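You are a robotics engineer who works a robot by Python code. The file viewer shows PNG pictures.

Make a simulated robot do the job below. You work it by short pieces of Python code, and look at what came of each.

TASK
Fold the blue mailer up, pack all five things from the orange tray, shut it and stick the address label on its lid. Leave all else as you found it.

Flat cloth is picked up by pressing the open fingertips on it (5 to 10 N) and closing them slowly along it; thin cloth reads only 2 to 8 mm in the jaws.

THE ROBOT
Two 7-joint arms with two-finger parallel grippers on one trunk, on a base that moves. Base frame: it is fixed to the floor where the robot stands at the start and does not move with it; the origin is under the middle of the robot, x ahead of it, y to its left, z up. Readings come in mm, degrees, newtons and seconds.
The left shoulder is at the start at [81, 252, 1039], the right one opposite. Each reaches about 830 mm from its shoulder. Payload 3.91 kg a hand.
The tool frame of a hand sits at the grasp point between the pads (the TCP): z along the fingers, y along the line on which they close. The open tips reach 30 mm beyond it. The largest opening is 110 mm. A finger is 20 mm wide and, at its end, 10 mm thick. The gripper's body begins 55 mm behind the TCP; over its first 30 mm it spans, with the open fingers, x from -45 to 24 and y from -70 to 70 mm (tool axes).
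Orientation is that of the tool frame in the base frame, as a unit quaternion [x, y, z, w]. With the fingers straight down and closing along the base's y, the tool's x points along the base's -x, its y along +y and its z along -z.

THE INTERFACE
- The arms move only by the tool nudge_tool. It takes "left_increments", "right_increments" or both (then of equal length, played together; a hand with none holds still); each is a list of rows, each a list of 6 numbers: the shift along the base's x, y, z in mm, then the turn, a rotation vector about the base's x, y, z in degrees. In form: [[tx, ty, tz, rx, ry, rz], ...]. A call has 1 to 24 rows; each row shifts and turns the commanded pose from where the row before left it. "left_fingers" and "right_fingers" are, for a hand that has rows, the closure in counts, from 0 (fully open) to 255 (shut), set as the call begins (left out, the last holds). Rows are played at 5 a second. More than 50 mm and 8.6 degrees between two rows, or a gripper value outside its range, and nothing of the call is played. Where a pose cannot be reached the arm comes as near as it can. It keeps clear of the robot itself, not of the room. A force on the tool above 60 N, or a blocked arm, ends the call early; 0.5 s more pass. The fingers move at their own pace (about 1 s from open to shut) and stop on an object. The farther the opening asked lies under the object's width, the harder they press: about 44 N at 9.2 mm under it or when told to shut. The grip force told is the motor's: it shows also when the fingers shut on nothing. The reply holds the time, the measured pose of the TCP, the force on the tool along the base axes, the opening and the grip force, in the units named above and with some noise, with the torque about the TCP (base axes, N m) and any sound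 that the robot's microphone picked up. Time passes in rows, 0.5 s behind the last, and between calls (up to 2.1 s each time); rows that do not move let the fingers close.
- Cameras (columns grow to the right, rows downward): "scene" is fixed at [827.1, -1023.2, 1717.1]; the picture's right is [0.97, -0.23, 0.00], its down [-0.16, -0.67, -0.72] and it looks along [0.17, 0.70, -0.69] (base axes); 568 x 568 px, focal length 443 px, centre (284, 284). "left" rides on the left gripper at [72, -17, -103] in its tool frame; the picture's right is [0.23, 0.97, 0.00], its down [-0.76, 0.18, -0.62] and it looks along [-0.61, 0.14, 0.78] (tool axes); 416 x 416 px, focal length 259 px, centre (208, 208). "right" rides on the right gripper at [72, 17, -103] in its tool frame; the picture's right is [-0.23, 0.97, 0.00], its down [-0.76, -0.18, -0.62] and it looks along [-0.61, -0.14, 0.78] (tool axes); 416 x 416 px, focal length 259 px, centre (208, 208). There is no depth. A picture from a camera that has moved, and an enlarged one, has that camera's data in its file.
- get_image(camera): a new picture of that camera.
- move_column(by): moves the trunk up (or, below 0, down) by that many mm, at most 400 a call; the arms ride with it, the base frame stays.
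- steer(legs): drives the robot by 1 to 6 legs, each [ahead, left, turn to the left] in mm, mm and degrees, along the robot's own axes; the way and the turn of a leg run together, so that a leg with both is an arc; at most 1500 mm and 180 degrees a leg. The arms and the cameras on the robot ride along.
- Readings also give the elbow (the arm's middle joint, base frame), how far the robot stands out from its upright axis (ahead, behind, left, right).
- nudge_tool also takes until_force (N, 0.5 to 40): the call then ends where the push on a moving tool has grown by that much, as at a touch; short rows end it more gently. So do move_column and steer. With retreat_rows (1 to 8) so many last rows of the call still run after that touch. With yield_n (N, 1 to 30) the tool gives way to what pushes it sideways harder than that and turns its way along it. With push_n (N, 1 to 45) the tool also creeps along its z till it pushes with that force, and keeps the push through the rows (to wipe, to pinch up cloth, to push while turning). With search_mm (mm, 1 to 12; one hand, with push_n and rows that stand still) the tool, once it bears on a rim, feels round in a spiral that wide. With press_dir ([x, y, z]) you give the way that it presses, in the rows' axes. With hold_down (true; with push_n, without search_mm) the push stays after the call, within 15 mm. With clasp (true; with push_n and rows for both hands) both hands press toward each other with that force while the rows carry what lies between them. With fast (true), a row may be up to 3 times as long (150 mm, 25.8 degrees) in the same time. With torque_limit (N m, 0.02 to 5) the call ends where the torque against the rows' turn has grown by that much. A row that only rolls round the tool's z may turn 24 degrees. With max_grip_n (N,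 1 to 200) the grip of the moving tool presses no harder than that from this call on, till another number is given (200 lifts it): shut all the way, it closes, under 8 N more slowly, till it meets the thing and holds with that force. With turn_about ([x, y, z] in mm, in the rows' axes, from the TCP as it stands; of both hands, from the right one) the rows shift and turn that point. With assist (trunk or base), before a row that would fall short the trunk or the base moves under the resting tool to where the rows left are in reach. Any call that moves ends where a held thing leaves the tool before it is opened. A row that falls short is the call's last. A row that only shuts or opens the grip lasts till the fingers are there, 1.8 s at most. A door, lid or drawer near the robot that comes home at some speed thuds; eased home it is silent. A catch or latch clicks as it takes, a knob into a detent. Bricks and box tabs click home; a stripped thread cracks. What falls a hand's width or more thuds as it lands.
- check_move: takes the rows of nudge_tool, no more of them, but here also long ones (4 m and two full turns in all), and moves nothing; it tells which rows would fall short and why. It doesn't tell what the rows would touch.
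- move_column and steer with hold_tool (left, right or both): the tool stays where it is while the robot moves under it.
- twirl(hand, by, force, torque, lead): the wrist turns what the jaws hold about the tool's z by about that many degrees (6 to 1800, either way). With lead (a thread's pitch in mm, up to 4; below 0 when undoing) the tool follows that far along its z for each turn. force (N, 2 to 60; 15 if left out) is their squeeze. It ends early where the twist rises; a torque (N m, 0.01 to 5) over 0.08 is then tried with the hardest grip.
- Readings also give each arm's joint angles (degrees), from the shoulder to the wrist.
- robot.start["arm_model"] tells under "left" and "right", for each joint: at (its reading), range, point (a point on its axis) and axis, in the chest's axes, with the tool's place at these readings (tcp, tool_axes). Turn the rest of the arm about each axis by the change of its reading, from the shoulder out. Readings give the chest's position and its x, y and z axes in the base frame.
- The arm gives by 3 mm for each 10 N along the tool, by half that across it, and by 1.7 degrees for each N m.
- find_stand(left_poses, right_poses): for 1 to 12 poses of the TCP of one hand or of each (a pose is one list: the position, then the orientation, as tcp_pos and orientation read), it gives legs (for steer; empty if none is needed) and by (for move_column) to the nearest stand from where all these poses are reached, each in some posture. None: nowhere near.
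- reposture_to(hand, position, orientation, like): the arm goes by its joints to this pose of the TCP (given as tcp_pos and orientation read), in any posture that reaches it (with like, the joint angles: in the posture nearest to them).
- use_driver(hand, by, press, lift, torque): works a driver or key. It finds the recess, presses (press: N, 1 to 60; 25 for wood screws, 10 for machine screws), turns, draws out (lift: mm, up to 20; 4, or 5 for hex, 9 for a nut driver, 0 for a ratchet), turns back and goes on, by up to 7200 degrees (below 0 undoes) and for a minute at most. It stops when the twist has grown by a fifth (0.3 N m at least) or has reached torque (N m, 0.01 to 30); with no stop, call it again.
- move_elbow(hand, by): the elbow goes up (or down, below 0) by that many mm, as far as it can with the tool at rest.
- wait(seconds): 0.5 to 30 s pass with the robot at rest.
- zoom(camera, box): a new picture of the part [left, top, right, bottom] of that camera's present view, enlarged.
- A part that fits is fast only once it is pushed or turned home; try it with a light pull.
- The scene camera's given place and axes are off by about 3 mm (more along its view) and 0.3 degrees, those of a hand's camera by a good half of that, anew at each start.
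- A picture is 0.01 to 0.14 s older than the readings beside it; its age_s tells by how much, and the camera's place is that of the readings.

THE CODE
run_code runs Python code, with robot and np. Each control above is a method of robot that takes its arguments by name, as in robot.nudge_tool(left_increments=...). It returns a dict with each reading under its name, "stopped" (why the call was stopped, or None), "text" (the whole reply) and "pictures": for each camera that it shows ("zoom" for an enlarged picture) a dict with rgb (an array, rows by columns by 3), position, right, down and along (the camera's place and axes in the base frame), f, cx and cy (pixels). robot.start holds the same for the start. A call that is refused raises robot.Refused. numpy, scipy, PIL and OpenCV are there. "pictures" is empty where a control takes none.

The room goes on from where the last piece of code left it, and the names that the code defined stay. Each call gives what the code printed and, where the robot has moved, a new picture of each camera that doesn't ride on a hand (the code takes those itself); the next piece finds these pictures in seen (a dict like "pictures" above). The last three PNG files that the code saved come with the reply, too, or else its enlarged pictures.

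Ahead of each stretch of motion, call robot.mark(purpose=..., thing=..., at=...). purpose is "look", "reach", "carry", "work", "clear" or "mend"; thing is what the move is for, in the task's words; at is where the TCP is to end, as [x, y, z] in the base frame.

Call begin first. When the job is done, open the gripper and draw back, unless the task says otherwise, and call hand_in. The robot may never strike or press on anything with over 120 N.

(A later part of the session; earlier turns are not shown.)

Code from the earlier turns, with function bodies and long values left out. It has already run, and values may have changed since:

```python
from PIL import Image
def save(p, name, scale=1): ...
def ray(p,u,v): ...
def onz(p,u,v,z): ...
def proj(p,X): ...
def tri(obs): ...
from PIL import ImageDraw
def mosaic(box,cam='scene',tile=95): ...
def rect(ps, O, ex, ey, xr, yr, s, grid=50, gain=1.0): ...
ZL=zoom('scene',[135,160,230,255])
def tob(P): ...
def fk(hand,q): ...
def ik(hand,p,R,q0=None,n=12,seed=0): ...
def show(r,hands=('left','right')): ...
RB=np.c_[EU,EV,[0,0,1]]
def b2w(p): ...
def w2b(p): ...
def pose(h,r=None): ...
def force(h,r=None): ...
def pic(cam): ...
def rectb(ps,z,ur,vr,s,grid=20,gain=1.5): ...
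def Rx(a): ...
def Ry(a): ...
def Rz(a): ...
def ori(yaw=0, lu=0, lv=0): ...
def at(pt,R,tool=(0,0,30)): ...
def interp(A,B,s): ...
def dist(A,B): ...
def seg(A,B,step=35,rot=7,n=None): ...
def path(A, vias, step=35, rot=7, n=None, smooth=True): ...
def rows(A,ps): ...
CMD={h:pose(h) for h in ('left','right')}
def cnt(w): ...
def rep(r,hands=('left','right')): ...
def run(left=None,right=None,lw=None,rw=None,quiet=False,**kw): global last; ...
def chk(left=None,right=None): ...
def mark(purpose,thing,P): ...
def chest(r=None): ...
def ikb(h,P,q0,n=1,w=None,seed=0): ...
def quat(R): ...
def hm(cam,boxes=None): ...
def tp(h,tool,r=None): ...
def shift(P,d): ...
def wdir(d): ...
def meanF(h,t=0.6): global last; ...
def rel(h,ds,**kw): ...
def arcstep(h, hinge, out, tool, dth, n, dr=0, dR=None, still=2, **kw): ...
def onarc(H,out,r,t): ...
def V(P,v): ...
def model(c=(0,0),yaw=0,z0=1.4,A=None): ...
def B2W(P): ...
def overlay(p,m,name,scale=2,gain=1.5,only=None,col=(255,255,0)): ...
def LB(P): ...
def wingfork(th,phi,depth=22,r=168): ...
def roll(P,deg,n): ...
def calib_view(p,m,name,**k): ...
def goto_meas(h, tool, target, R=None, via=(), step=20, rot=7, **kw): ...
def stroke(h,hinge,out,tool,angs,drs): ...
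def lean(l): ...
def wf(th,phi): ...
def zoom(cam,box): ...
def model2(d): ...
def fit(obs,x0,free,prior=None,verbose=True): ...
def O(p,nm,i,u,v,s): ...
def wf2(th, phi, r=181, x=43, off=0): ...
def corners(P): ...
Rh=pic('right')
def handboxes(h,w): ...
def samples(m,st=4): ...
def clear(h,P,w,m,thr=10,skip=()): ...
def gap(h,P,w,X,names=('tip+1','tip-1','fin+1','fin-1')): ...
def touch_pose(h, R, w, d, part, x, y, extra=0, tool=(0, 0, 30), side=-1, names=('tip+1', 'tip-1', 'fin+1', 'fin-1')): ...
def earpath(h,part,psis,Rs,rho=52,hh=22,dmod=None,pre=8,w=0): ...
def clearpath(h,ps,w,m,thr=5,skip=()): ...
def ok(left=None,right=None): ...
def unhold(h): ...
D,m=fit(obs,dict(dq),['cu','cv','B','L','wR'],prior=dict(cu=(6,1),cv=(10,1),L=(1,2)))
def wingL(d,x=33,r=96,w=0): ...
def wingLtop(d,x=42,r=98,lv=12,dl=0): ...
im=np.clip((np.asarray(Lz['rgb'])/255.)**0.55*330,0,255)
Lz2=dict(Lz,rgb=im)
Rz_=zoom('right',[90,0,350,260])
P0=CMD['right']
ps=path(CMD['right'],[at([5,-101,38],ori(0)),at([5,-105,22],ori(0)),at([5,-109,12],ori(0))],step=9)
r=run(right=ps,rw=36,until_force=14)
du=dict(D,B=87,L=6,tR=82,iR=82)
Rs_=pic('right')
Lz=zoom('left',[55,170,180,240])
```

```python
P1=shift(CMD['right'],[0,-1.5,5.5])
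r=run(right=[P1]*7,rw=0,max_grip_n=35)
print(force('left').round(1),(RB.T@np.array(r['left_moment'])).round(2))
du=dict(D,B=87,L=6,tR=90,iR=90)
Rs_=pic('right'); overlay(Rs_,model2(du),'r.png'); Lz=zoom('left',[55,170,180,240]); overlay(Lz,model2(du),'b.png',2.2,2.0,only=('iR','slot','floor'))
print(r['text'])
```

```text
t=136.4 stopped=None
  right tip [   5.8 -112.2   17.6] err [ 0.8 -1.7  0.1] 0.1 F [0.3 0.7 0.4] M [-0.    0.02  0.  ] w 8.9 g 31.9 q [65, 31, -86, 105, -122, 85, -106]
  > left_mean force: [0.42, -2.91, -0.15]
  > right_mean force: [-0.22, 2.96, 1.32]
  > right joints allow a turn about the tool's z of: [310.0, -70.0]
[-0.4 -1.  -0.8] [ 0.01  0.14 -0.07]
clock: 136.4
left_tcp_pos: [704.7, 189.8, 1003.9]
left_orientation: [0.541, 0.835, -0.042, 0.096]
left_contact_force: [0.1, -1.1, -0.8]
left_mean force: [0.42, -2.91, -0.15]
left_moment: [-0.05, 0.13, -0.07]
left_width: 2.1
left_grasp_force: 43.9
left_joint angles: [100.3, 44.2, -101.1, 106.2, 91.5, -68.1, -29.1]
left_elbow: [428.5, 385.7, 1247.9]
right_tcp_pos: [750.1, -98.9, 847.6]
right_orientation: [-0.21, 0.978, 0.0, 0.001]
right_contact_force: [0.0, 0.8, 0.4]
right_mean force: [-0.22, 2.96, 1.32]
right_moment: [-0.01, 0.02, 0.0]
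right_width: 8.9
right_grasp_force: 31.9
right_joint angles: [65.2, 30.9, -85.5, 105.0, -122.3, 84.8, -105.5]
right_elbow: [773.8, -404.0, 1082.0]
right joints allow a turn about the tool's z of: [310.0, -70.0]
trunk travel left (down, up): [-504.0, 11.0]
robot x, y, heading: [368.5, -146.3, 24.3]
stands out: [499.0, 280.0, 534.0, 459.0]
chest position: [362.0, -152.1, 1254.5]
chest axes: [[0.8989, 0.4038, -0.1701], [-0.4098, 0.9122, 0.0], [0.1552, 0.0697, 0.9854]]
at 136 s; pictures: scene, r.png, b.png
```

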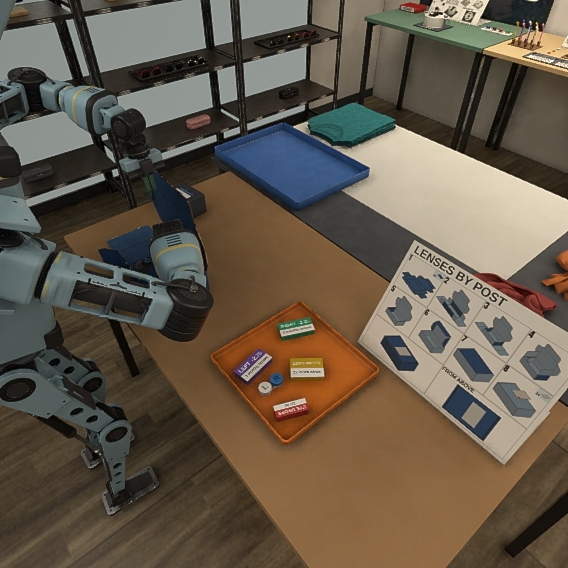

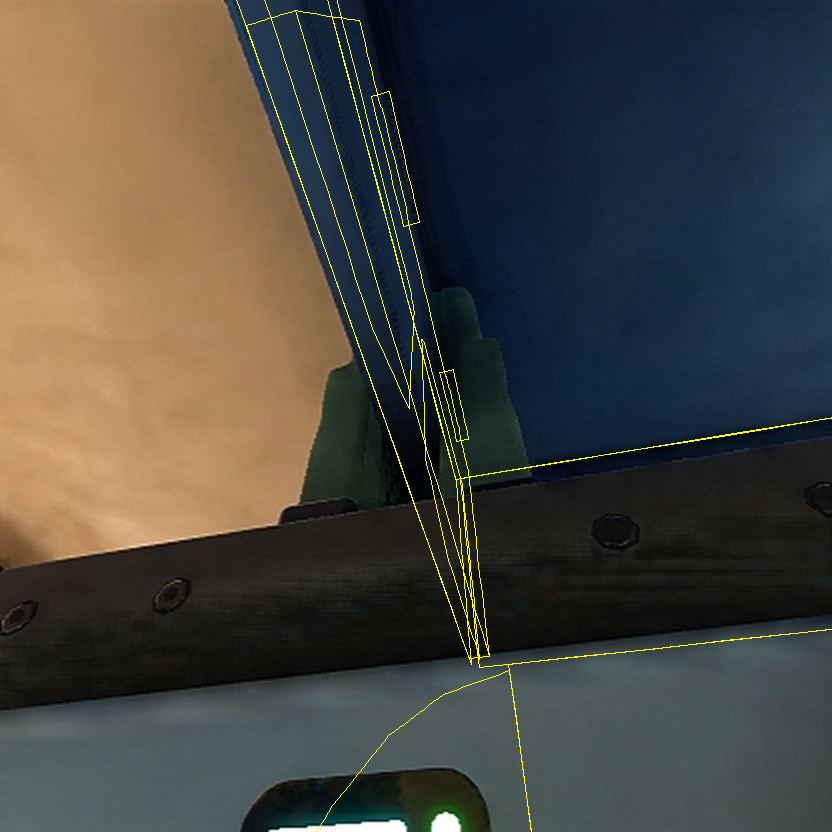

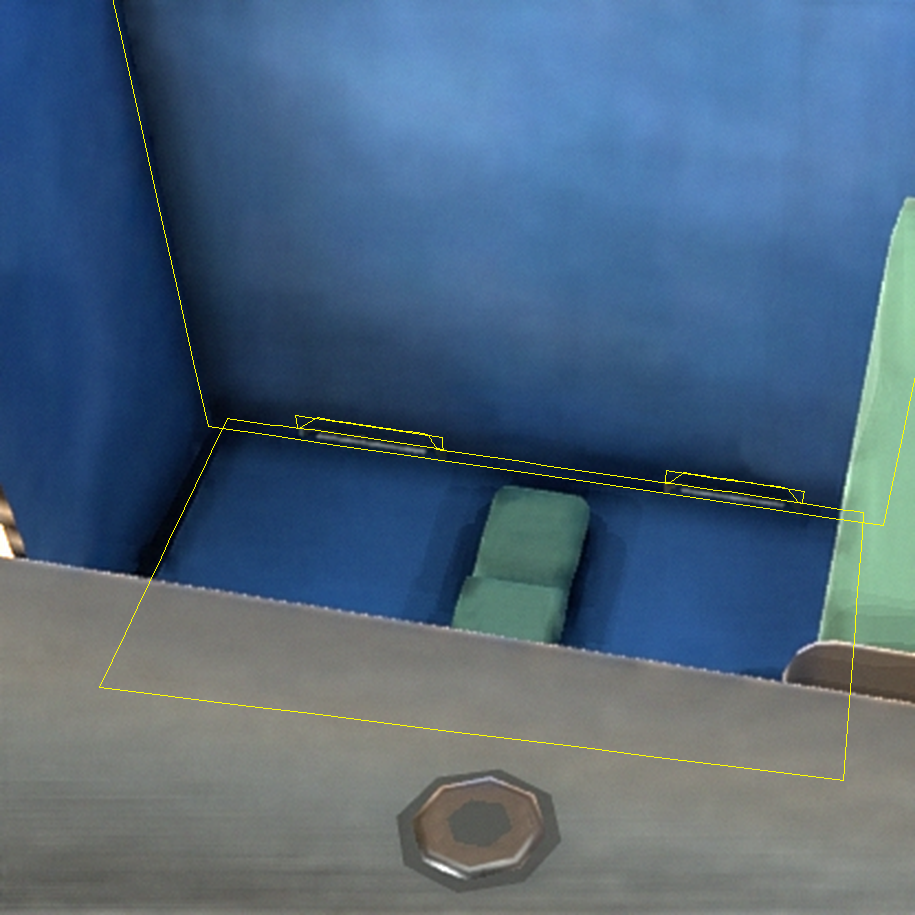

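```python
P1=CMD['right']
r=run(right=[P1,P1]+seg(P1,shift(P1,[0,0,-9]),n=4)+[shift(P1,[0,0,-9])]*2,rw=0,max_grip_n=7)
print(force('left').round(1))
Lz=zoom('left',[85,200,175,250]); overlay(Lz,model2(du),'b.png',2.2,2.5,only=('zz',)); save(zoom('right',[110,0,290,180]),'r.png',2)
```

```text
t=138.1 stopped=None
  right tip [   5.8 -112.3   17.5] err [ 0.7 -1.8  9. ] 0.1 F [ 0.9 -1.7 19.9] M [-0.05  0.21  0.  ] w 8.9 g 31.8 q [65, 31, -86, 105, -122, 85, -106]
  > left_mean force: [0.81, -1.49, 1.04]
  > right_mean force: [1.76, -2.28, 19.75]
  > right joints allow a turn about the tool's z of: [310.0, -70.0]
[-0.  -1.7  2.1]
at 138 s; pictures: scene, b.png, r.png
```

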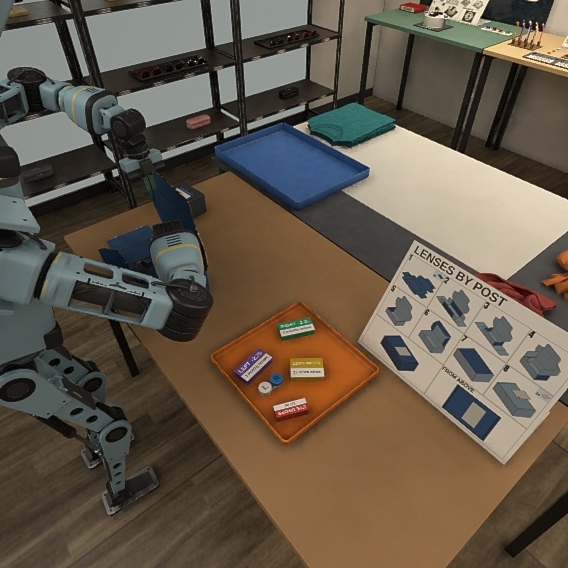

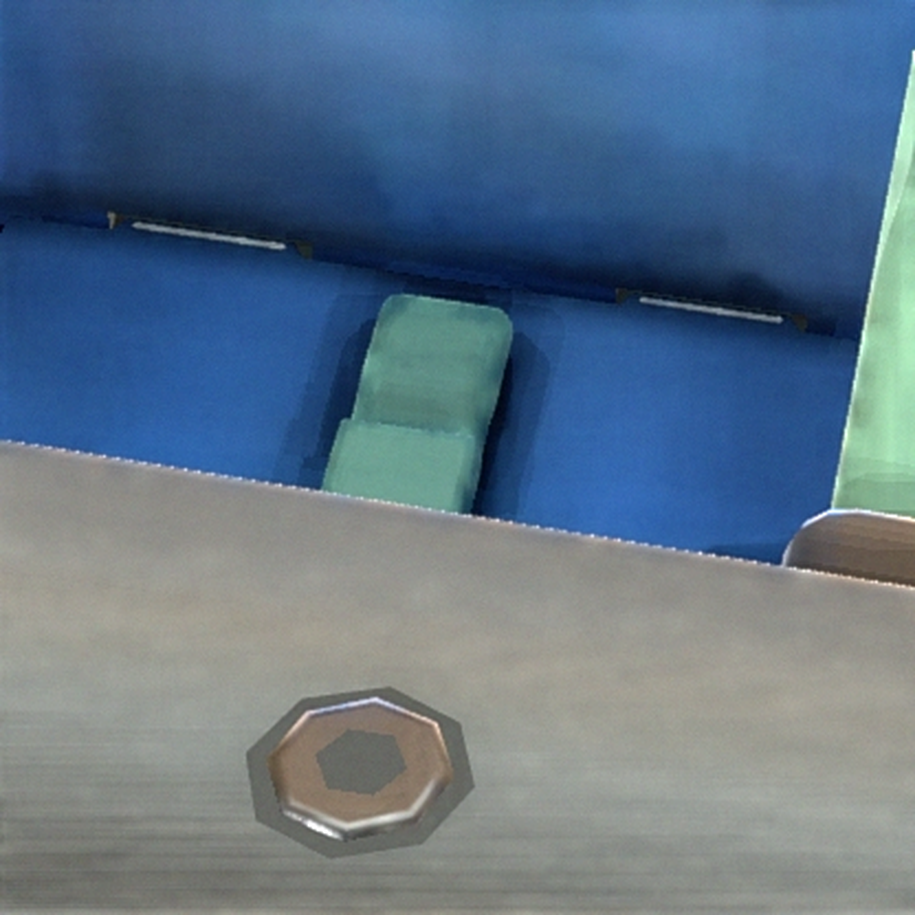

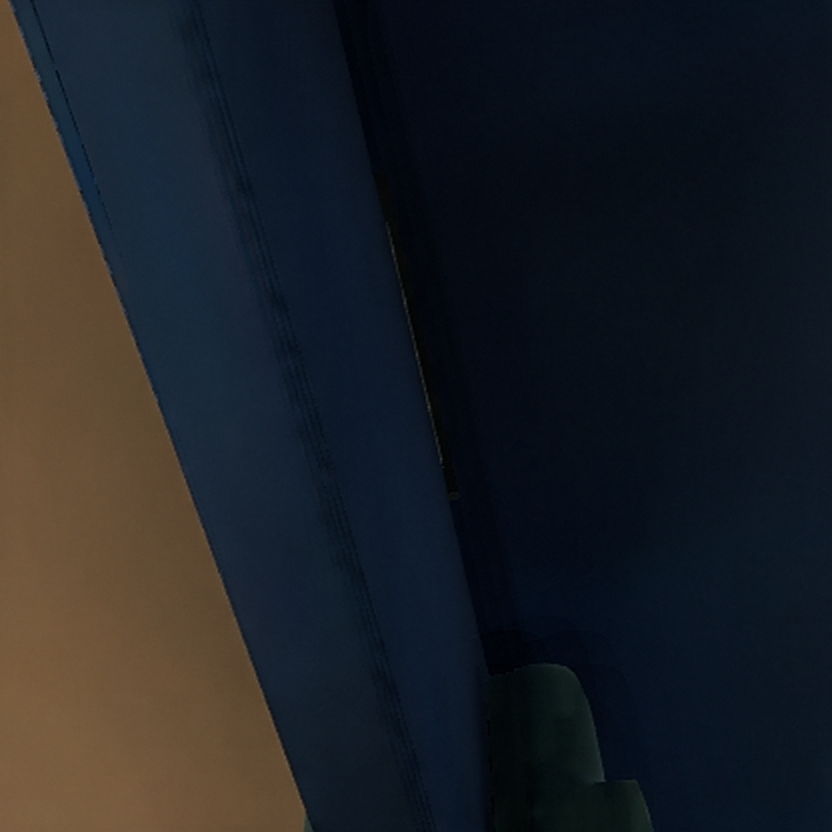

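```python
r=run(right=[CMD['right']]*4,rw=8.0,max_grip_n=200)
print(force('left').round(1))
Lz=zoom('left',[85,200,175,250]); overlay(Lz,model2(du),'b.png',2.2,2.5,only=('zz',)); overlay(zoom('right',[110,0,290,180]),{},'r.png',2,3)
```

```text
t=139.5 stopped=None
  right tip [   6.3 -112.1   17.6] err [ 1.2 -1.6  9.1] 0.2 F [0.2 0.7 1.2] M [0.07 0.02 0.06] w 8.9 g 32.0 q [65, 31, -86, 105, -122, 85, -106]
  > left_mean force: [0.06, -1.34, -0.5]
  > right_mean force: [-0.17, 0.63, 0.91]
  > right joints allow a turn about the tool's z of: [310.0, -70.0]
[-0.5 -0.6 -0.4]
at 140 s; pictures: scene, b.png, r.png
```

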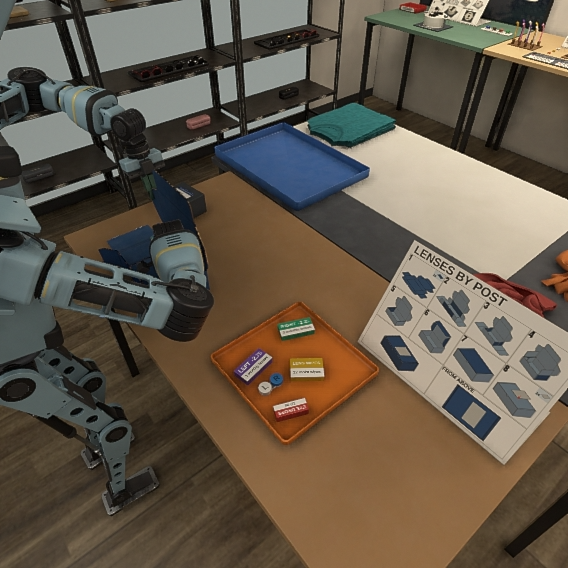

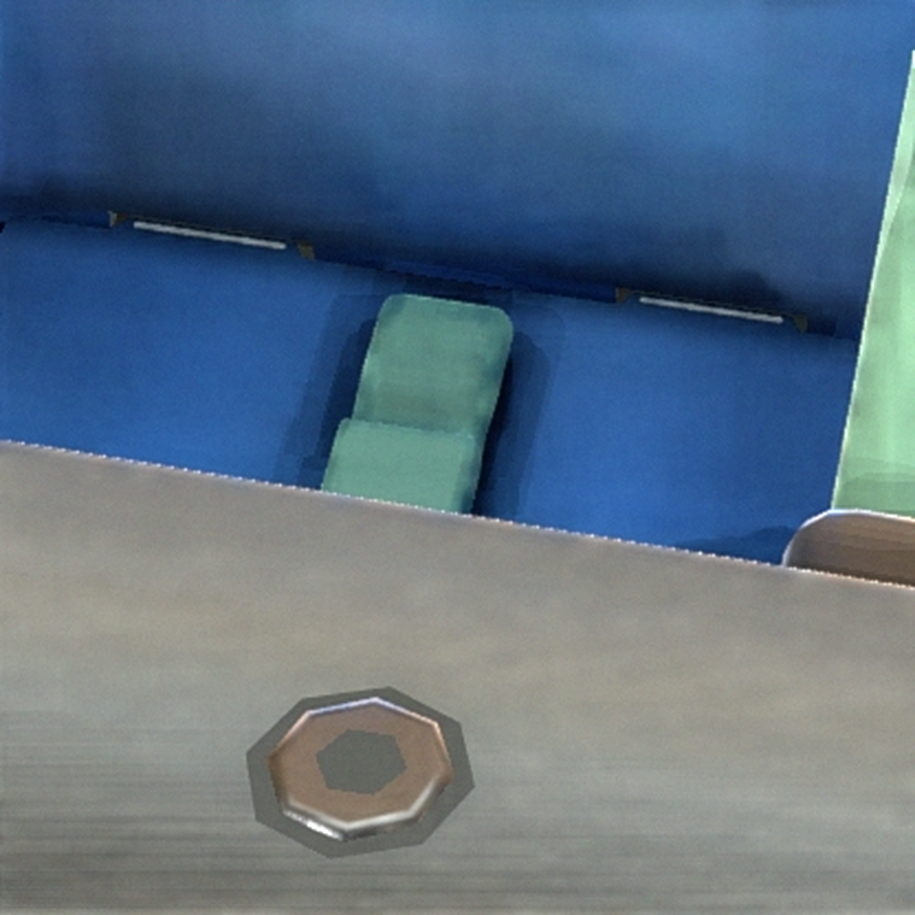

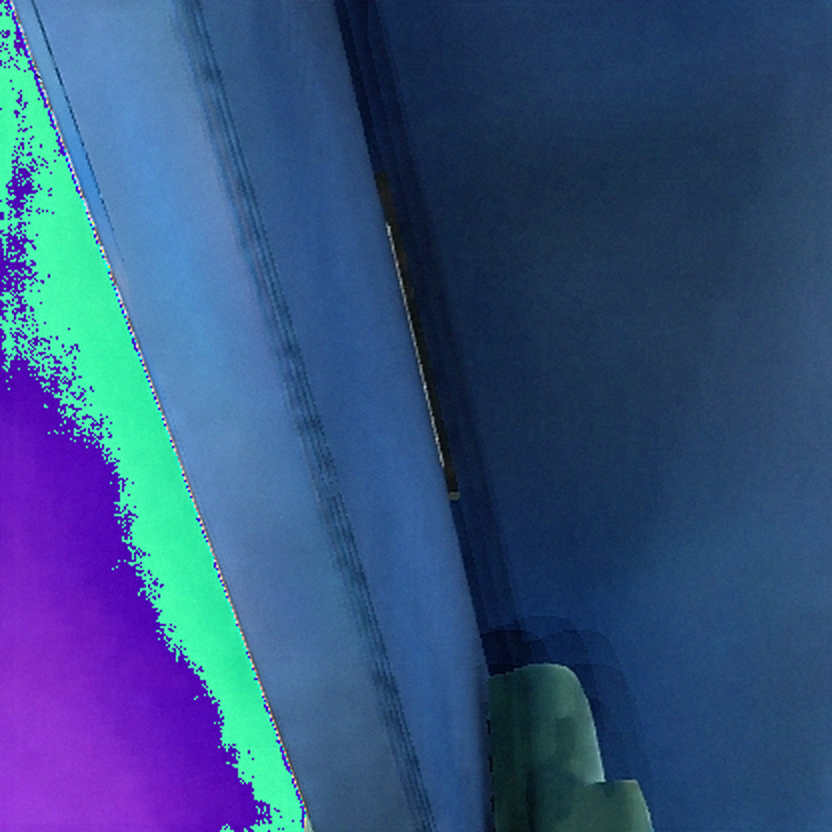

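```python
def overlay(p,m,name,scale=2,gain=1.5,only=None,col=(255,255,0)):
    im=Image.fromarray(np.clip(np.asarray(p['rgb']).astype(float)*gain,0,255).astype(np.uint8)); im=im.resize((int(im.width*scale),int(im.height*scale)),Image.LANCZOS); d=ImageDraw.Draw(im)
    for nm,(P,fr) in m.items():
        if only and not any(nm.startswith(o) for o in only): continue
        for a,b in zip(P,np.roll(P,-1,0)):
            W=B2W(np.linspace(a,b,12)); okk=(W-np.array(p['position']))@np.array(p['along'])>10
            uv=proj(p,W)*scale
            for i in range(11):
                if okk[i] and okk[i+1]: d.line([*uv[i],*uv[i+1]],fill=col)
    im.save(name)
CMD['right']=pose('right')
r=run(right=[CMD['right']]*3,rw=16)
print(force('left').round(1))
Lz=zoom('left',[85,200,175,250]); overlay(Lz,{},'b.png',2.2,2.5); overlay(zoom('right',[110,40,290,220]),{},'r.png',2,2.5)
```

```text
t=140.5 stopped=None
  right tip [   6.4 -112.2   17.8] err [ 0.1 -0.   0.2] 0.1 F [-0.1 -0.5 -0.7] M [-0.   -0.01  0.03] w 15.8 g 0.0 q [65, 31, -86, 105, -122, 85, -106]
  > left_mean force: [-0.17, -0.2, -0.33]
  > right_mean force: [0.02, 0.11, 0.27]
  > right joints allow a turn about the tool's z of: [310.0, -70.0]
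[-0.5  0.   0.1]
at 141 s; pictures: scene, b.png, r.png
```

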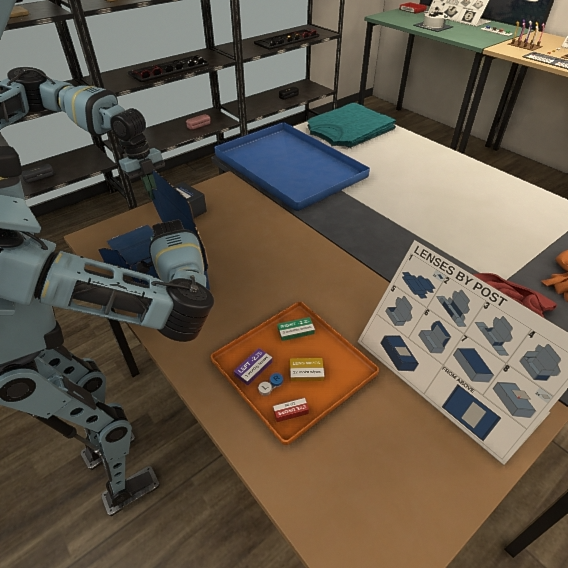

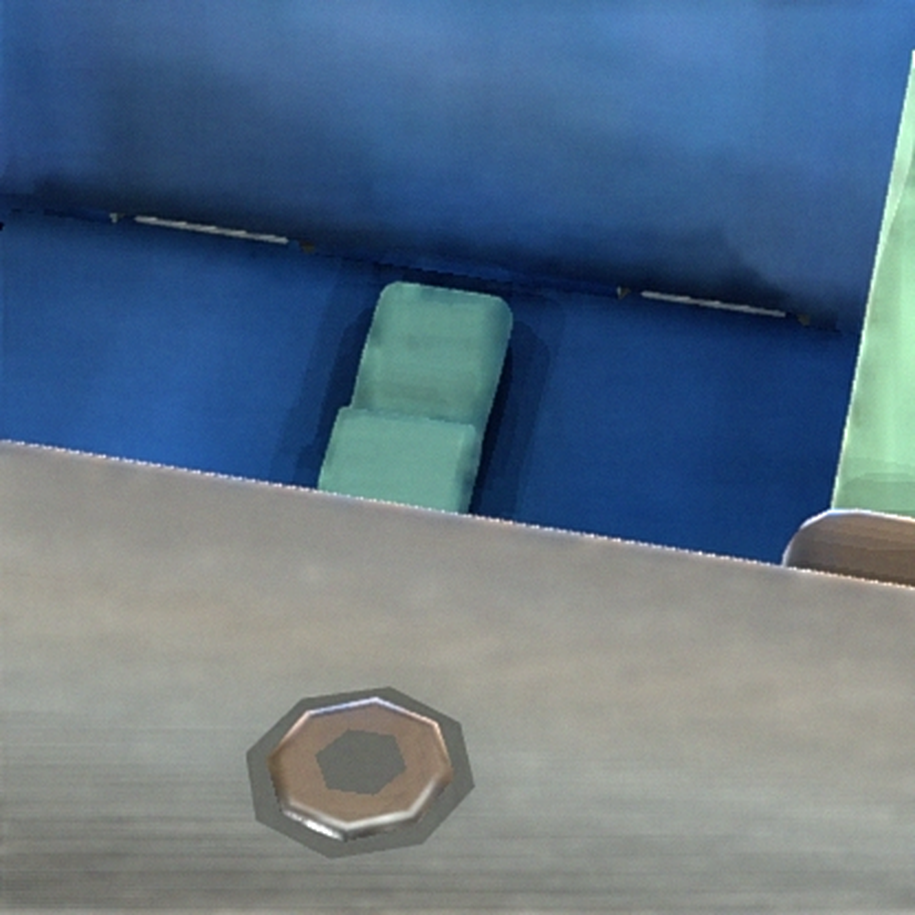

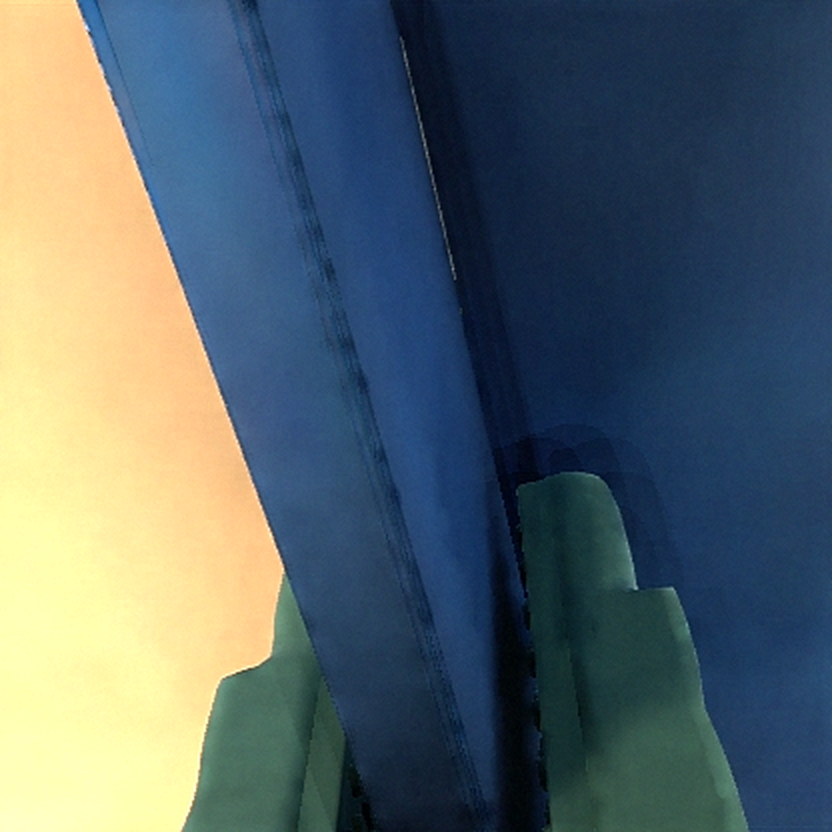

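```python
P0=CMD['right']; TO=(0,-14.7,30)
Pt=at([5,-112,90],ori(0),TO)
ps=path(P0,[at([6,-112,88],ori(0)),Pt],step=26,smooth=False)
mark('work','right side wall of the mailer (press its top)',shift(Pt,[0,0,-11]))
r=run(right=ps)
Rt_=pic('right'); overlay(Rt_,model2(du),'r.png',2,2,only=('sR','tR','iR','slot'))
Lz=zoom('left',[55,170,180,260]); overlay(Lz,{},'b.png',2.2,2.5)
```

```text
t=141.8 stopped=None
  right tip [  3.1 -98.5  83.8] err [-2.  -1.2 -6.2] 0.1 F [-0.3  0.   0.1] M [-0.03  0.05  0.01] w 15.8 g 0.1 q [70, 30, -82, 111, -116, 92, -101]
  > right joints allow a turn about the tool's z of: [290.0, -70.0]
at 142 s; pictures: scene, r.png, b.png
```

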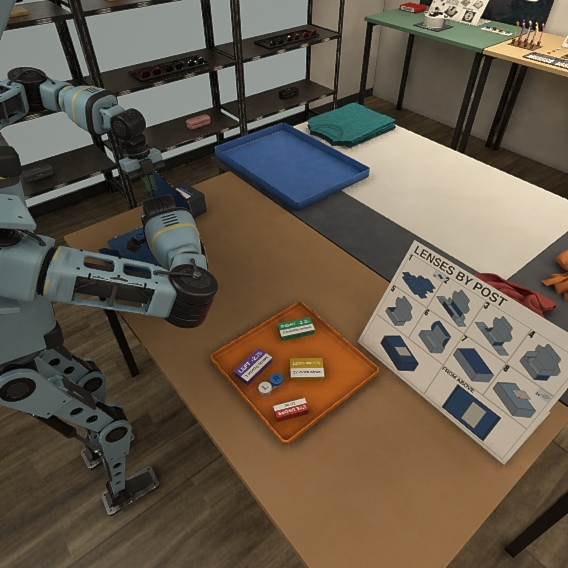

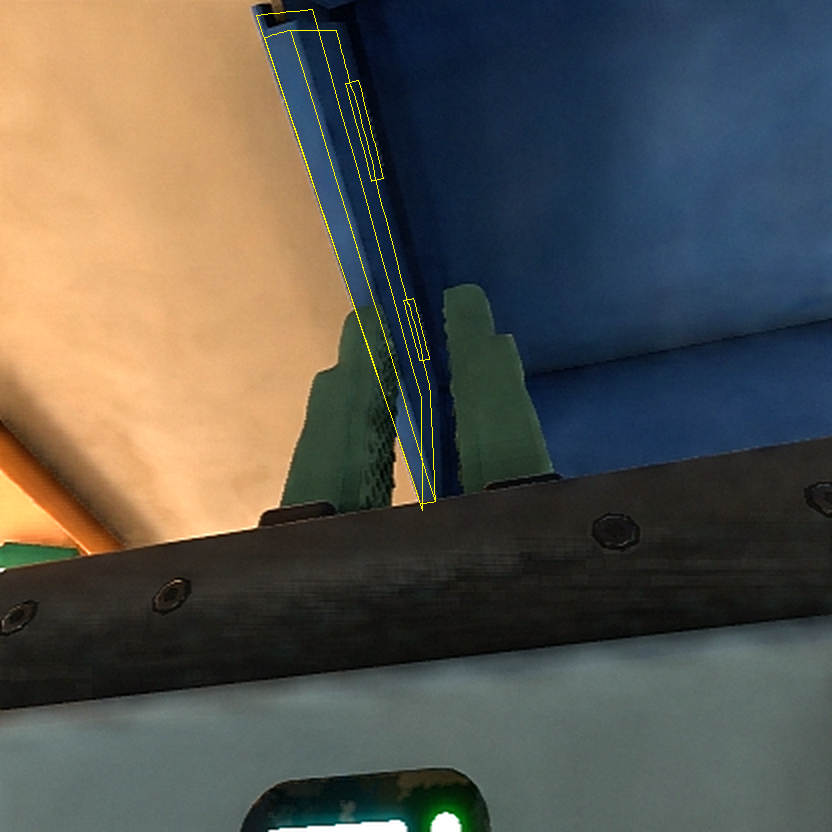

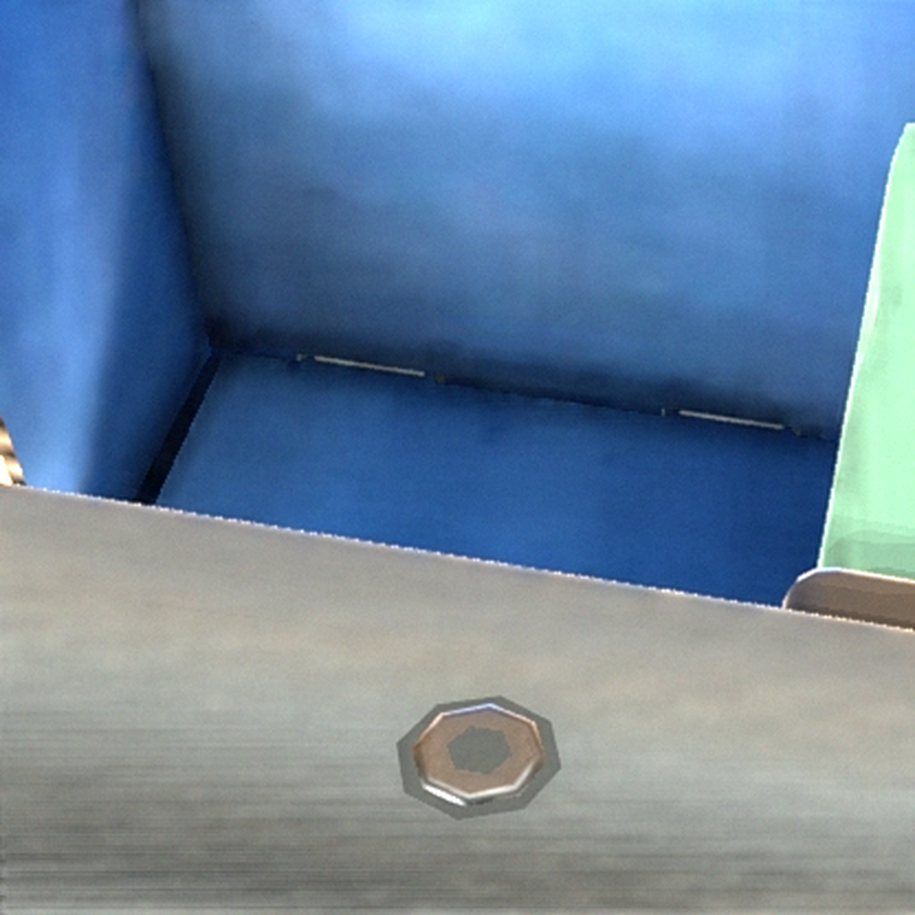

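```python
CMD['right']=pose('right')
P1=shift(CMD['right'],[1.5,2.5,0])
r=run(right=[P1]*9,push_n=28)
Lz=zoom('left',[85,200,175,250]); overlay(Lz,{},'b.png',2.2,2.5)
```

```text
t=143.7 stopped=None
  right tip [  4.2 -94.8  77.2] err [-0.5  1.6 -6.6] 0.6 F [-3.2 -0.8 27.3] M [-0.5   0.07 -0.04] w 16.1 g 0.6 q [70, 29, -83, 110, -117, 92, -102]
  > left_mean force: [1.01, 0.47, 0.99]
  > right_mean force: [-1.21, -2.15, 23.19]
  > right joints allow a turn about the tool's z of: [290.0, -70.0]
  > heard: click, click
at 144 s; pictures: scene, b.png
```

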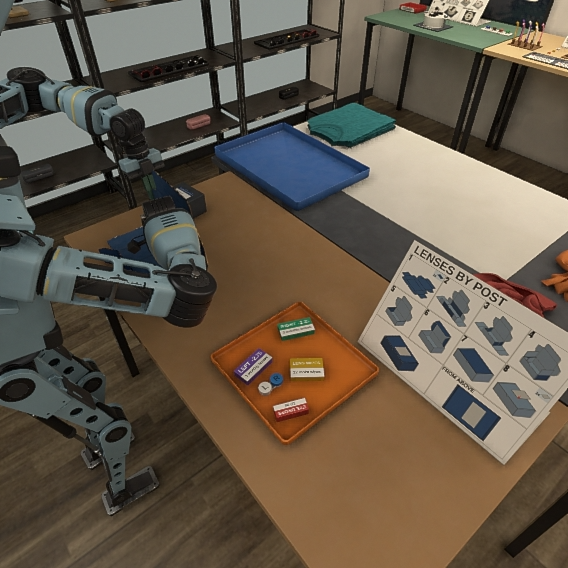

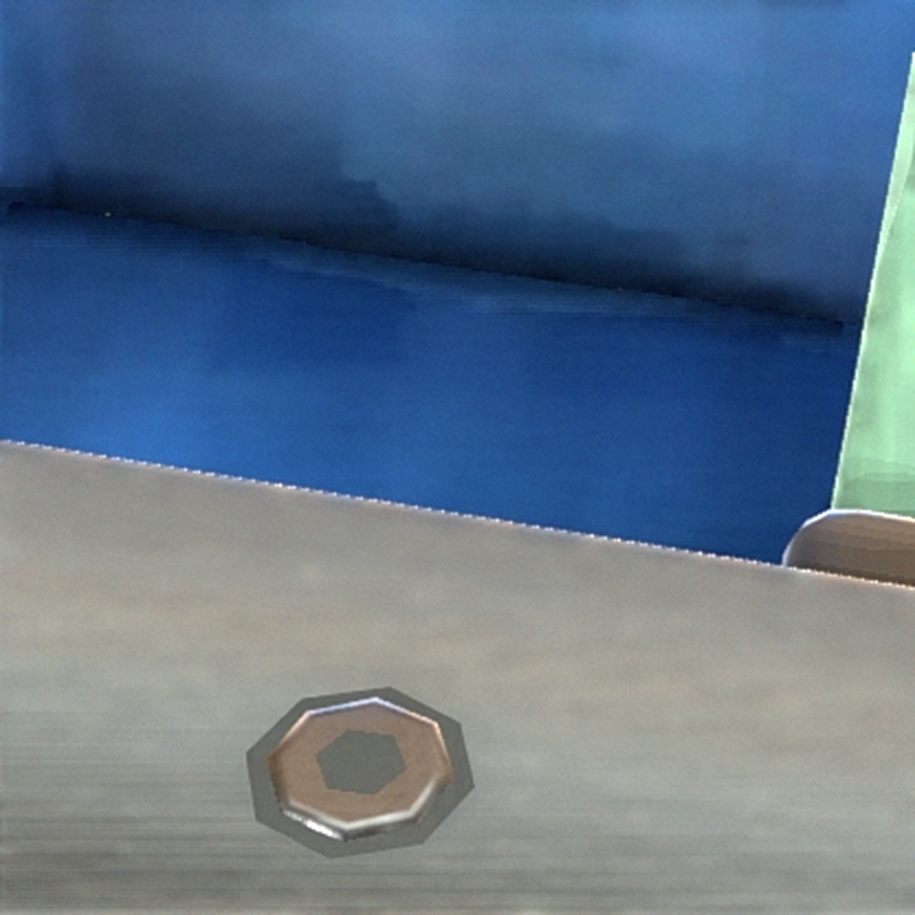

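```python
CMD['right']=shift(pose('right'),[0,0,-0.36*force('right')[2]])
Pg=at([5,-110.5,36],ori(0))
ps=path(CMD['right'],[at([5,-96,92],ori(0)),at([5,-110.5,90],ori(0)),Pg],step=22,smooth=False)
mark('reach','right side wall of the mailer (hold the box)',Pg)
r=run(right=ps[:2],rw=28)
err=pose('right')[0]-CMD['right'][0]; CMD['right']=shift(CMD['right'],[0,0,err[2]]); 
r=run(right=path(CMD['right'],[at([5,-110.5,90],ori(0)),Pg],step=22,smooth=False))
r=run(right=[CMD['right']],rw=0)
D.update(B=86,L=2,sR=90,tR=90,iR=90,eFR=90,eBR=90,F=86)
Lt=pic('left'); overlay(Lt,model2(dict(D,L=6)),'l.png'); Rt_=pic('right'); overlay(Rt_,model2(D),'r.png',2,2)
```

```text
t=145.0 stopped=None
  right tip [   5.5 -110.    87.3] err [ 0.9 -1.7 -3. ] 0.8 F [ 0.  -0.2 -0.2] M [-0.02  0.01  0.04] w 28.3 g 0.0 q [71, 32, -82, 111, -114, 92, -103]
  > right joints allow a turn about the tool's z of: [290.0, -70.0]
t=146.0 stopped=None
  right tip [   5.3 -109.3   33.9] err [ 0.7  1.  -2.1] 0.7 F [-0.5  0.2  0. ] M [-0.01 -0.02  0.01] w 28.3 g 0.1 q [67, 31, -85, 106, -120, 86, -105]
  > right joints allow a turn about the tool's z of: [310.0, -70.0]
t=146.6 stopped=None
  right tip [   3.6 -112.3   34. ] err [-1.1 -1.9 -2. ] 0.7 F [-0.1 -1.   0.9] M [-0.    0.04  0.02] w 8.7 g 43.6 q [67, 31, -85, 107, -120, 86, -105]
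  > left_mean force: [-0.19, 0.55, 0.57]
  > right_mean force: [-0.01, -0.81, 0.25]
  > right joints allow a turn about the tool's z of: [310.0, -70.0]
at 147 s; pictures: scene, l.png, r.png
```

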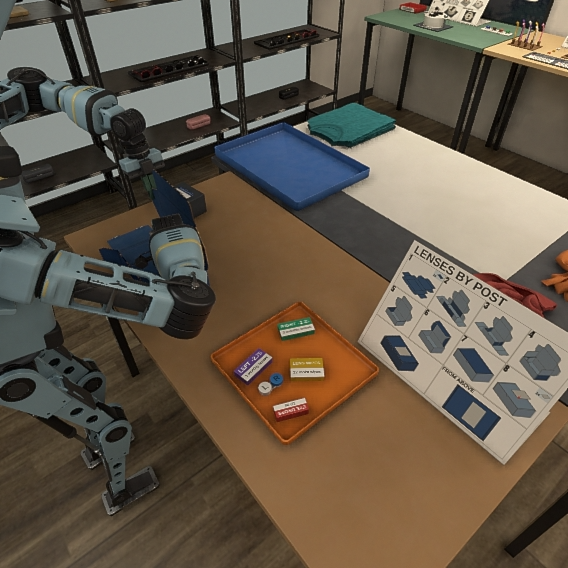

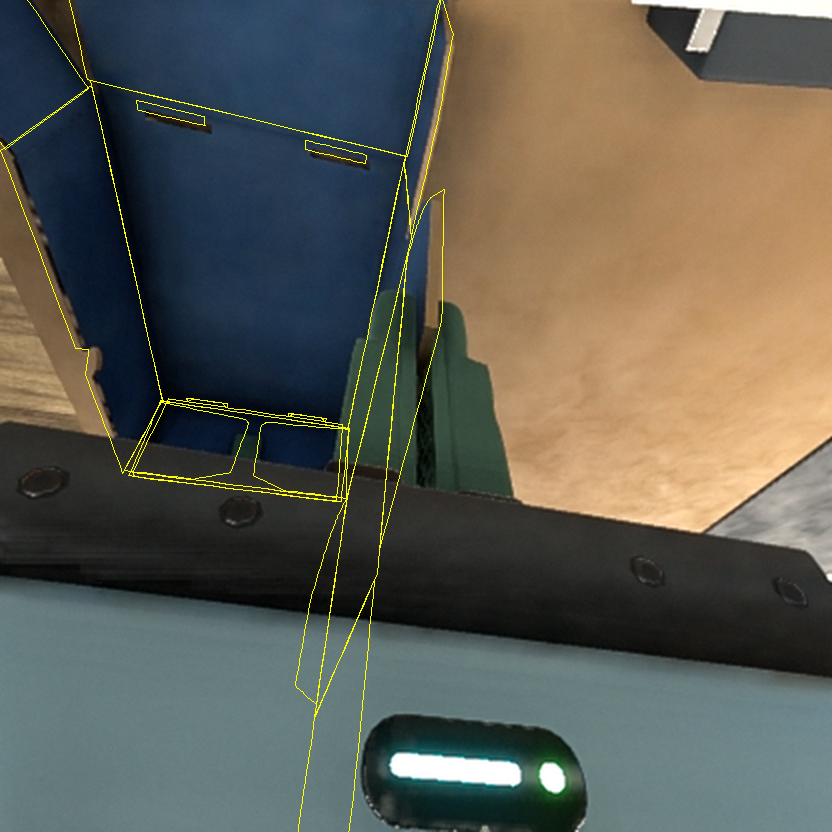

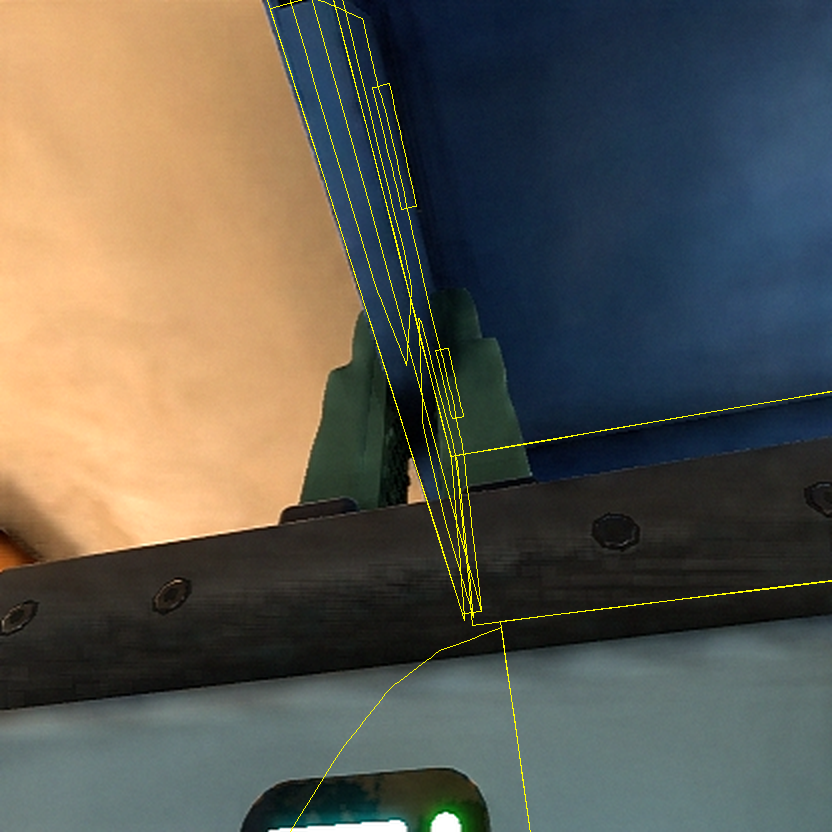

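```python
D.update(cu=-10,cv=-25,yaw=0,B=85,L=2,F=86,eFL=-31,eBL=0)
PRN=np.array([[177,218],[282,235],[263,348],[158,331]],float)
def prn_clear(h,P,w):
    # printer block plus the label's overhang, as points
    ex=(PRN[1]-PRN[0]); ey=(PRN[3]-PRN[0]); g=np.mgrid[0:1.01:.1,0:1.01:.1].reshape(2,-1).T
    top=PRN[0]+g[:,:1]*ex+g[:,1:]*ey; X=np.concatenate([np.c_[top,np.full(len(top),z)] for z in (10,30,50,72)])
    lab=PRN[0]+(-0.42*g[:,:1])*ex+(0.15+0.7*g[:,1:])*ey; X=np.r_[X,np.c_[lab,np.full(len(lab),73)]]
    return round(float(gap(h,P,w,X,names=list(handboxes(h,w)))),0)
psis=[0,15,35,55,75,95,115,135,153]
Rs=[ori(0,lu,lv) for lu,lv in zip([0,-3,-8,-13,-16,-17,-17,-17,-17],[48,48,46,43,39,34,29,24,21])]
EBL=earpath('left','eBL',psis,Rs,hh=27,pre=9)
print([prn_clear('left',P,0) for P in EBL])
psis2=[-31,-12,12,38,64,90,115,136,155]
Rs2=[ori(0,lu,lv) for lu,lv in zip([2,2,2,2,2,2,3,3,3],[2,3,5,7,9,10,10,10,10])]
D['eBL']=80
EFL=earpath('left','eFL',psis2,Rs2,rho=50,pre=12)
D['eBL']=0
Pl0=CMD['left']
via=[shift(Pl0,[-3,40,8]),at([78,205,120],ori(-55,-4,28)),at([86,180,48],ori(-5,-1,46)),EBL[0]]
pl=path(Pl0,via,step=28,rot=8.4); print(len(pl)); clearpath('left',pl[3:],0,model2(D)); print([prn_clear('left',P,0) for P in pl])
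via2=[at([18,62,38],ori(0,-14,20)),at([-8,128,34],ori(0,-8,15)),at([-70,185,28],ori(0,0,8)),at([-135,195,25],ori(0,3,3)),at([-172,165,25],ori(0,3,2)),EFL[0]]
print(ok(left=pl+EBL[1:]+via2+EFL[1:]))
```

```text
0 [ 97. 148.  26.] []
15 [ 72. 150.  28.] []
35 [ 55. 148.  30.] []
55 [ 38. 139.  31.] []
75 [ 26. 124.  32.] []
95 [ 19. 104.  33.] []
115 [19. 86. 33.] []
135 [25. 70. 32.] []
153 [36. 57. 31.] []
[-8.0, 13.0, 39.0, 65.0, 86.0, 104.0, 115.0, 119.0, 120.0]
-31 [-148.  121.   19.] []
-12 [-122.  141.   21.] []
12 [-100.  150.   23.] []
38 [-77. 149.  24.] []
64 [-54. 135.  26.] []
90 [-41. 110.  27.] []
115 [-39.  90.  27.] []
136 [-45.  72.  27.] []
155 [-56.  58.  26.] []
14
row 8 [ 85. 182.  55.] [(3.1, 'tip-1', 'eBL')]
row 9 [ 89. 170.  41.] [(2.2, 'tip-1', 'eBL'), (4.7, 'tip+1', 'eBL')]
[114.0, 106.0, 94.0, 82.0, 72.0, 63.0, 56.0, 50.0, 46.0, 31.0, 14.0, -1.0, -1.0, -8.0]
True
at 147 s; pictures: scene
```

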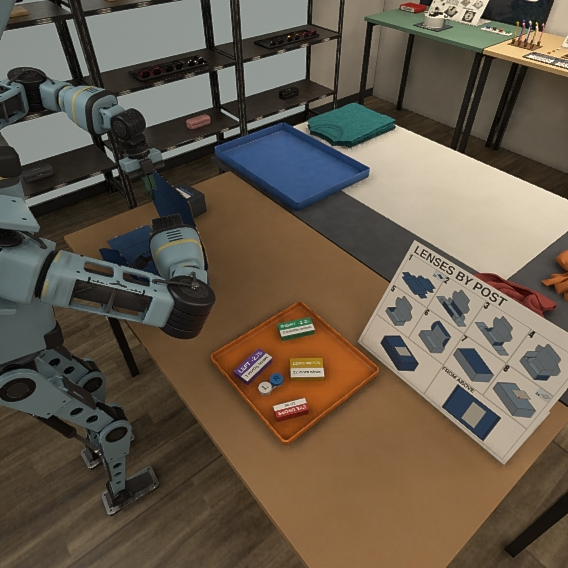

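```python
D.update(cu=-15,cv=-65,eBL=0)
EBL=earpath('left','eBL',psis,Rs,hh=27,pre=7)
print([prn_clear('left',P,0) for P in EBL])
D['eBL']=80
EFL=earpath('left','eFL',psis2,Rs2,rho=50,pre=12)
D['eBL']=0
via=[shift(Pl0,[-3,32,6]),at([84,180,120],ori(-55,-4,26)),at([92,138,50],ori(-5,-1,45)),EBL[0]]
pl=path(Pl0,via,step=28,rot=8.4); print(len(pl)); clearpath('left',pl[3:],0,model2(D)); print([prn_clear('left',P,0) for P in pl])
via2=[at([10,30,36],ori(0,-14,20)),at([-13,90,34],ori(0,-8,15)),at([-75,145,28],ori(0,0,8)),at([-140,157,25],ori(0,3,3)),at([-180,128,25],ori(0,3,2)),EFL[0]]
D['eBL']=80; p2=path(EBL[-1],via2,step=30,rot=8); clearpath('left',p2[2:],0,model2(D)); D['eBL']=0
Pr0=CMD['right']; Pr1=shift(Pr0,[-21,-73.7,1.5])
pr=[Pr0,Pr0]+seg(Pr0,Pr1,n=5)+[shift(Pr1,[0,0,-2.5])]
print(ok(left=pl+EBL[1:]+p2+EFL[1:],right=pr))
```

```text
0 [ 90. 108.  26.] []
15 [ 67. 110.  28.] []
35 [ 50. 108.  30.] []
55 [33. 99. 31.] []
75 [21. 84. 32.] []
95 [14. 64. 33.] []
115 [14. 46. 33.] []
135 [20. 30. 32.] []
153 [31. 17. 31.] []
[9.0, 26.0, 53.0, 82.0, 107.0, 128.0, 138.0, 146.0, 151.0]
-31 [-153.   81.   19.] []
-12 [-127.  101.   21.] []
12 [-105.  110.   23.] []
38 [-82. 109.  24.] []
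64 [-59.  95.  26.] []
90 [-46.  70.  27.] []
115 [-44.  50.  27.] []
136 [-50.  32.  27.] []
155 [-61.  18.  26.] []
14
[113.0, 103.0, 91.0, 81.0, 73.0, 66.0, 65.0, 62.0, 47.0, 33.0, 17.0, 3.0, 3.0, 9.0]
True
at 147 s; pictures: scene
```

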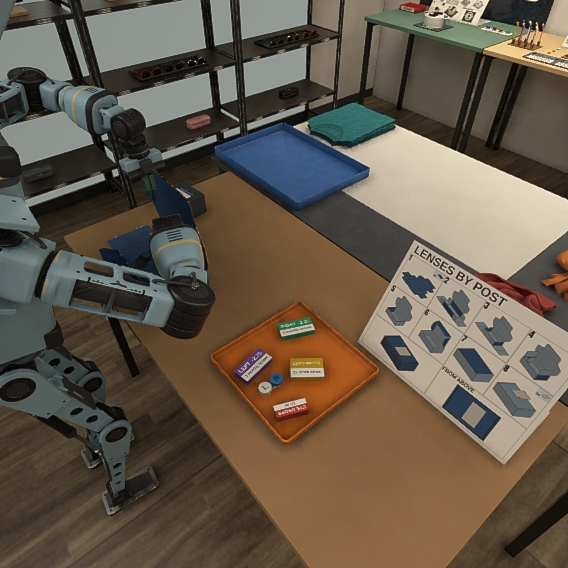

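```python
ZLc=dict(ZL); ZLc['cx']=ZL['cx']+0.5*ZL['f']/443; ZLc['cy']=ZL['cy']-1.1*ZL['f']/443
def bz(p,u,v,z,s=1): return w2b(onz(p,u/s,v/s,800+z))
base=[bz(ZLc,u,v,0,1.6) for u,v in [(460,616),(686,490),(260,489)]]; print(np.round(base,1))
for h_ in (66,70,74,78):
    print(h_,np.round([bz(ZLc,u,v,h_,1.6)[:2] for u,v in [(428,452),(664,326),(226,331)]],0).tolist(), np.round([bz(ZLc,u,v,h_,1.6)[:2] for u,v in [(181,383),(313,465),(567,330),(436,256)]],0).tolist())
for (a,b) in [((181,383),(445,195)),((313,465),(470,203)),((567,330),(569,120))]:
    X,res=tri([(ZLc,a[0]/1.6,a[1]/1.6),(Rh,b[0]/2,b[1]/2)]); print(w2b(X).round(1),res)
save(zoom('left',[290,0,416,126]),'a.png',1.5)
```

```text
[[181.9 222.5   0. ]
 [287.6 241.8   0. ]
 [160.7 340.4   0. ]]
66 [[185.0, 230.0], [292.0, 250.0], [163.0, 345.0]] [[135.0, 323.0], [149.0, 247.0], [263.0, 269.0], [249.0, 344.0]]
70 [[182.0, 224.0], [289.0, 244.0], [161.0, 339.0]] [[133.0, 317.0], [147.0, 241.0], [260.0, 263.0], [246.0, 338.0]]
74 [[180.0, 218.0], [287.0, 238.0], [159.0, 332.0]] [[131.0, 311.0], [144.0, 235.0], [257.0, 257.0], [244.0, 332.0]]
78 [[178.0, 212.0], [284.0, 232.0], [156.0, 326.0]] [[129.0, 305.0], [142.0, 230.0], [255.0, 251.0], [241.0, 325.0]]
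[130.7 313.   72.1] [np.float64(0.8444807015461366), np.float64(0.8444807015457887)]
[144.9 235.4  74.5] [np.float64(0.67215654843072), np.float64(0.6721565484307808)]
[251.6 233.3  92. ] [np.float64(5.41643248361558), np.float64(5.4164324836156315)]
at 147 s; pictures: a.png
```

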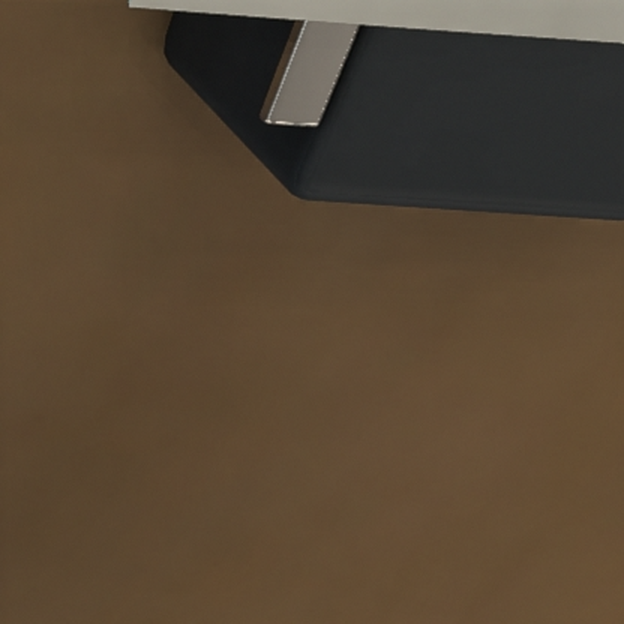

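```python
PRN=np.array([[181,221],[288,241],[267,359],[160,339]],float); LAB=np.array([[146,238],[259,261],[245,336],[132,315]],float)
def prn_clear(h,P,w,label=True):
    g=np.mgrid[0:1.01:.05,0:1.01:.05].reshape(2,-1).T
    top=PRN[0]+g[:,:1]*(PRN[1]-PRN[0])+g[:,1:]*(PRN[3]-PRN[0]); X=np.concatenate([np.c_[top,np.full(len(top),z)] for z in (10,30,50,71)])
    lab=LAB[0]+g[:,:1]*(LAB[1]-LAB[0])+g[:,1:]*(LAB[3]-LAB[0])
    if label: X=np.r_[X,np.c_[lab,np.full(len(lab),72.5)]]
    return round(float(gap(h,P,w,X,names=list(handboxes(h,w)))),0)
print([prn_clear('left',P,0) for P in pl])
mark('carry','blue mailer (slide it clear of the label printer)',Pr1)
r=run(left=[Pl0]+pl[:7],right=pr,lw=36)
Lu=pic('left'); overlay(Lu,model2(D),'l.png'); Su=zoom('scene',[110,160,290,340]); overlay(Su,model2(D),'a.png',1.6)
```

```text
[122.0, 112.0, 103.0, 94.0, 87.0, 83.0, 82.0, 68.0, 54.0, 39.0, 22.0, 15.0, 20.0, 18.0]
t=149.9 stopped=None
  left tip [ 84.3 171.2 108.3] err [-0.  -1.8 -0.4] 0.9 F [0.2 0.9 0.5] M [0.02 0.01 0.03] w 35.7 g 0.1 q [87, 51, -99, 101, 99, -50, -4]
  right tip [ -14.8 -184.6   36.3] err [ 1.4 -0.6  1.3] 0.6 F [ 0.1  0.5 -0.4] M [-0.14  0.02 -0.02] w 9.0 g 43.6 q [65, 44, -85, 115, -120, 83, -109]
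  > left joints allow a turn about the tool's z of: [160.0, -180.0]
  > right joints allow a turn about the tool's z of: [310.0, -70.0]
at 150 s; pictures: scene, l.png, a.png
```

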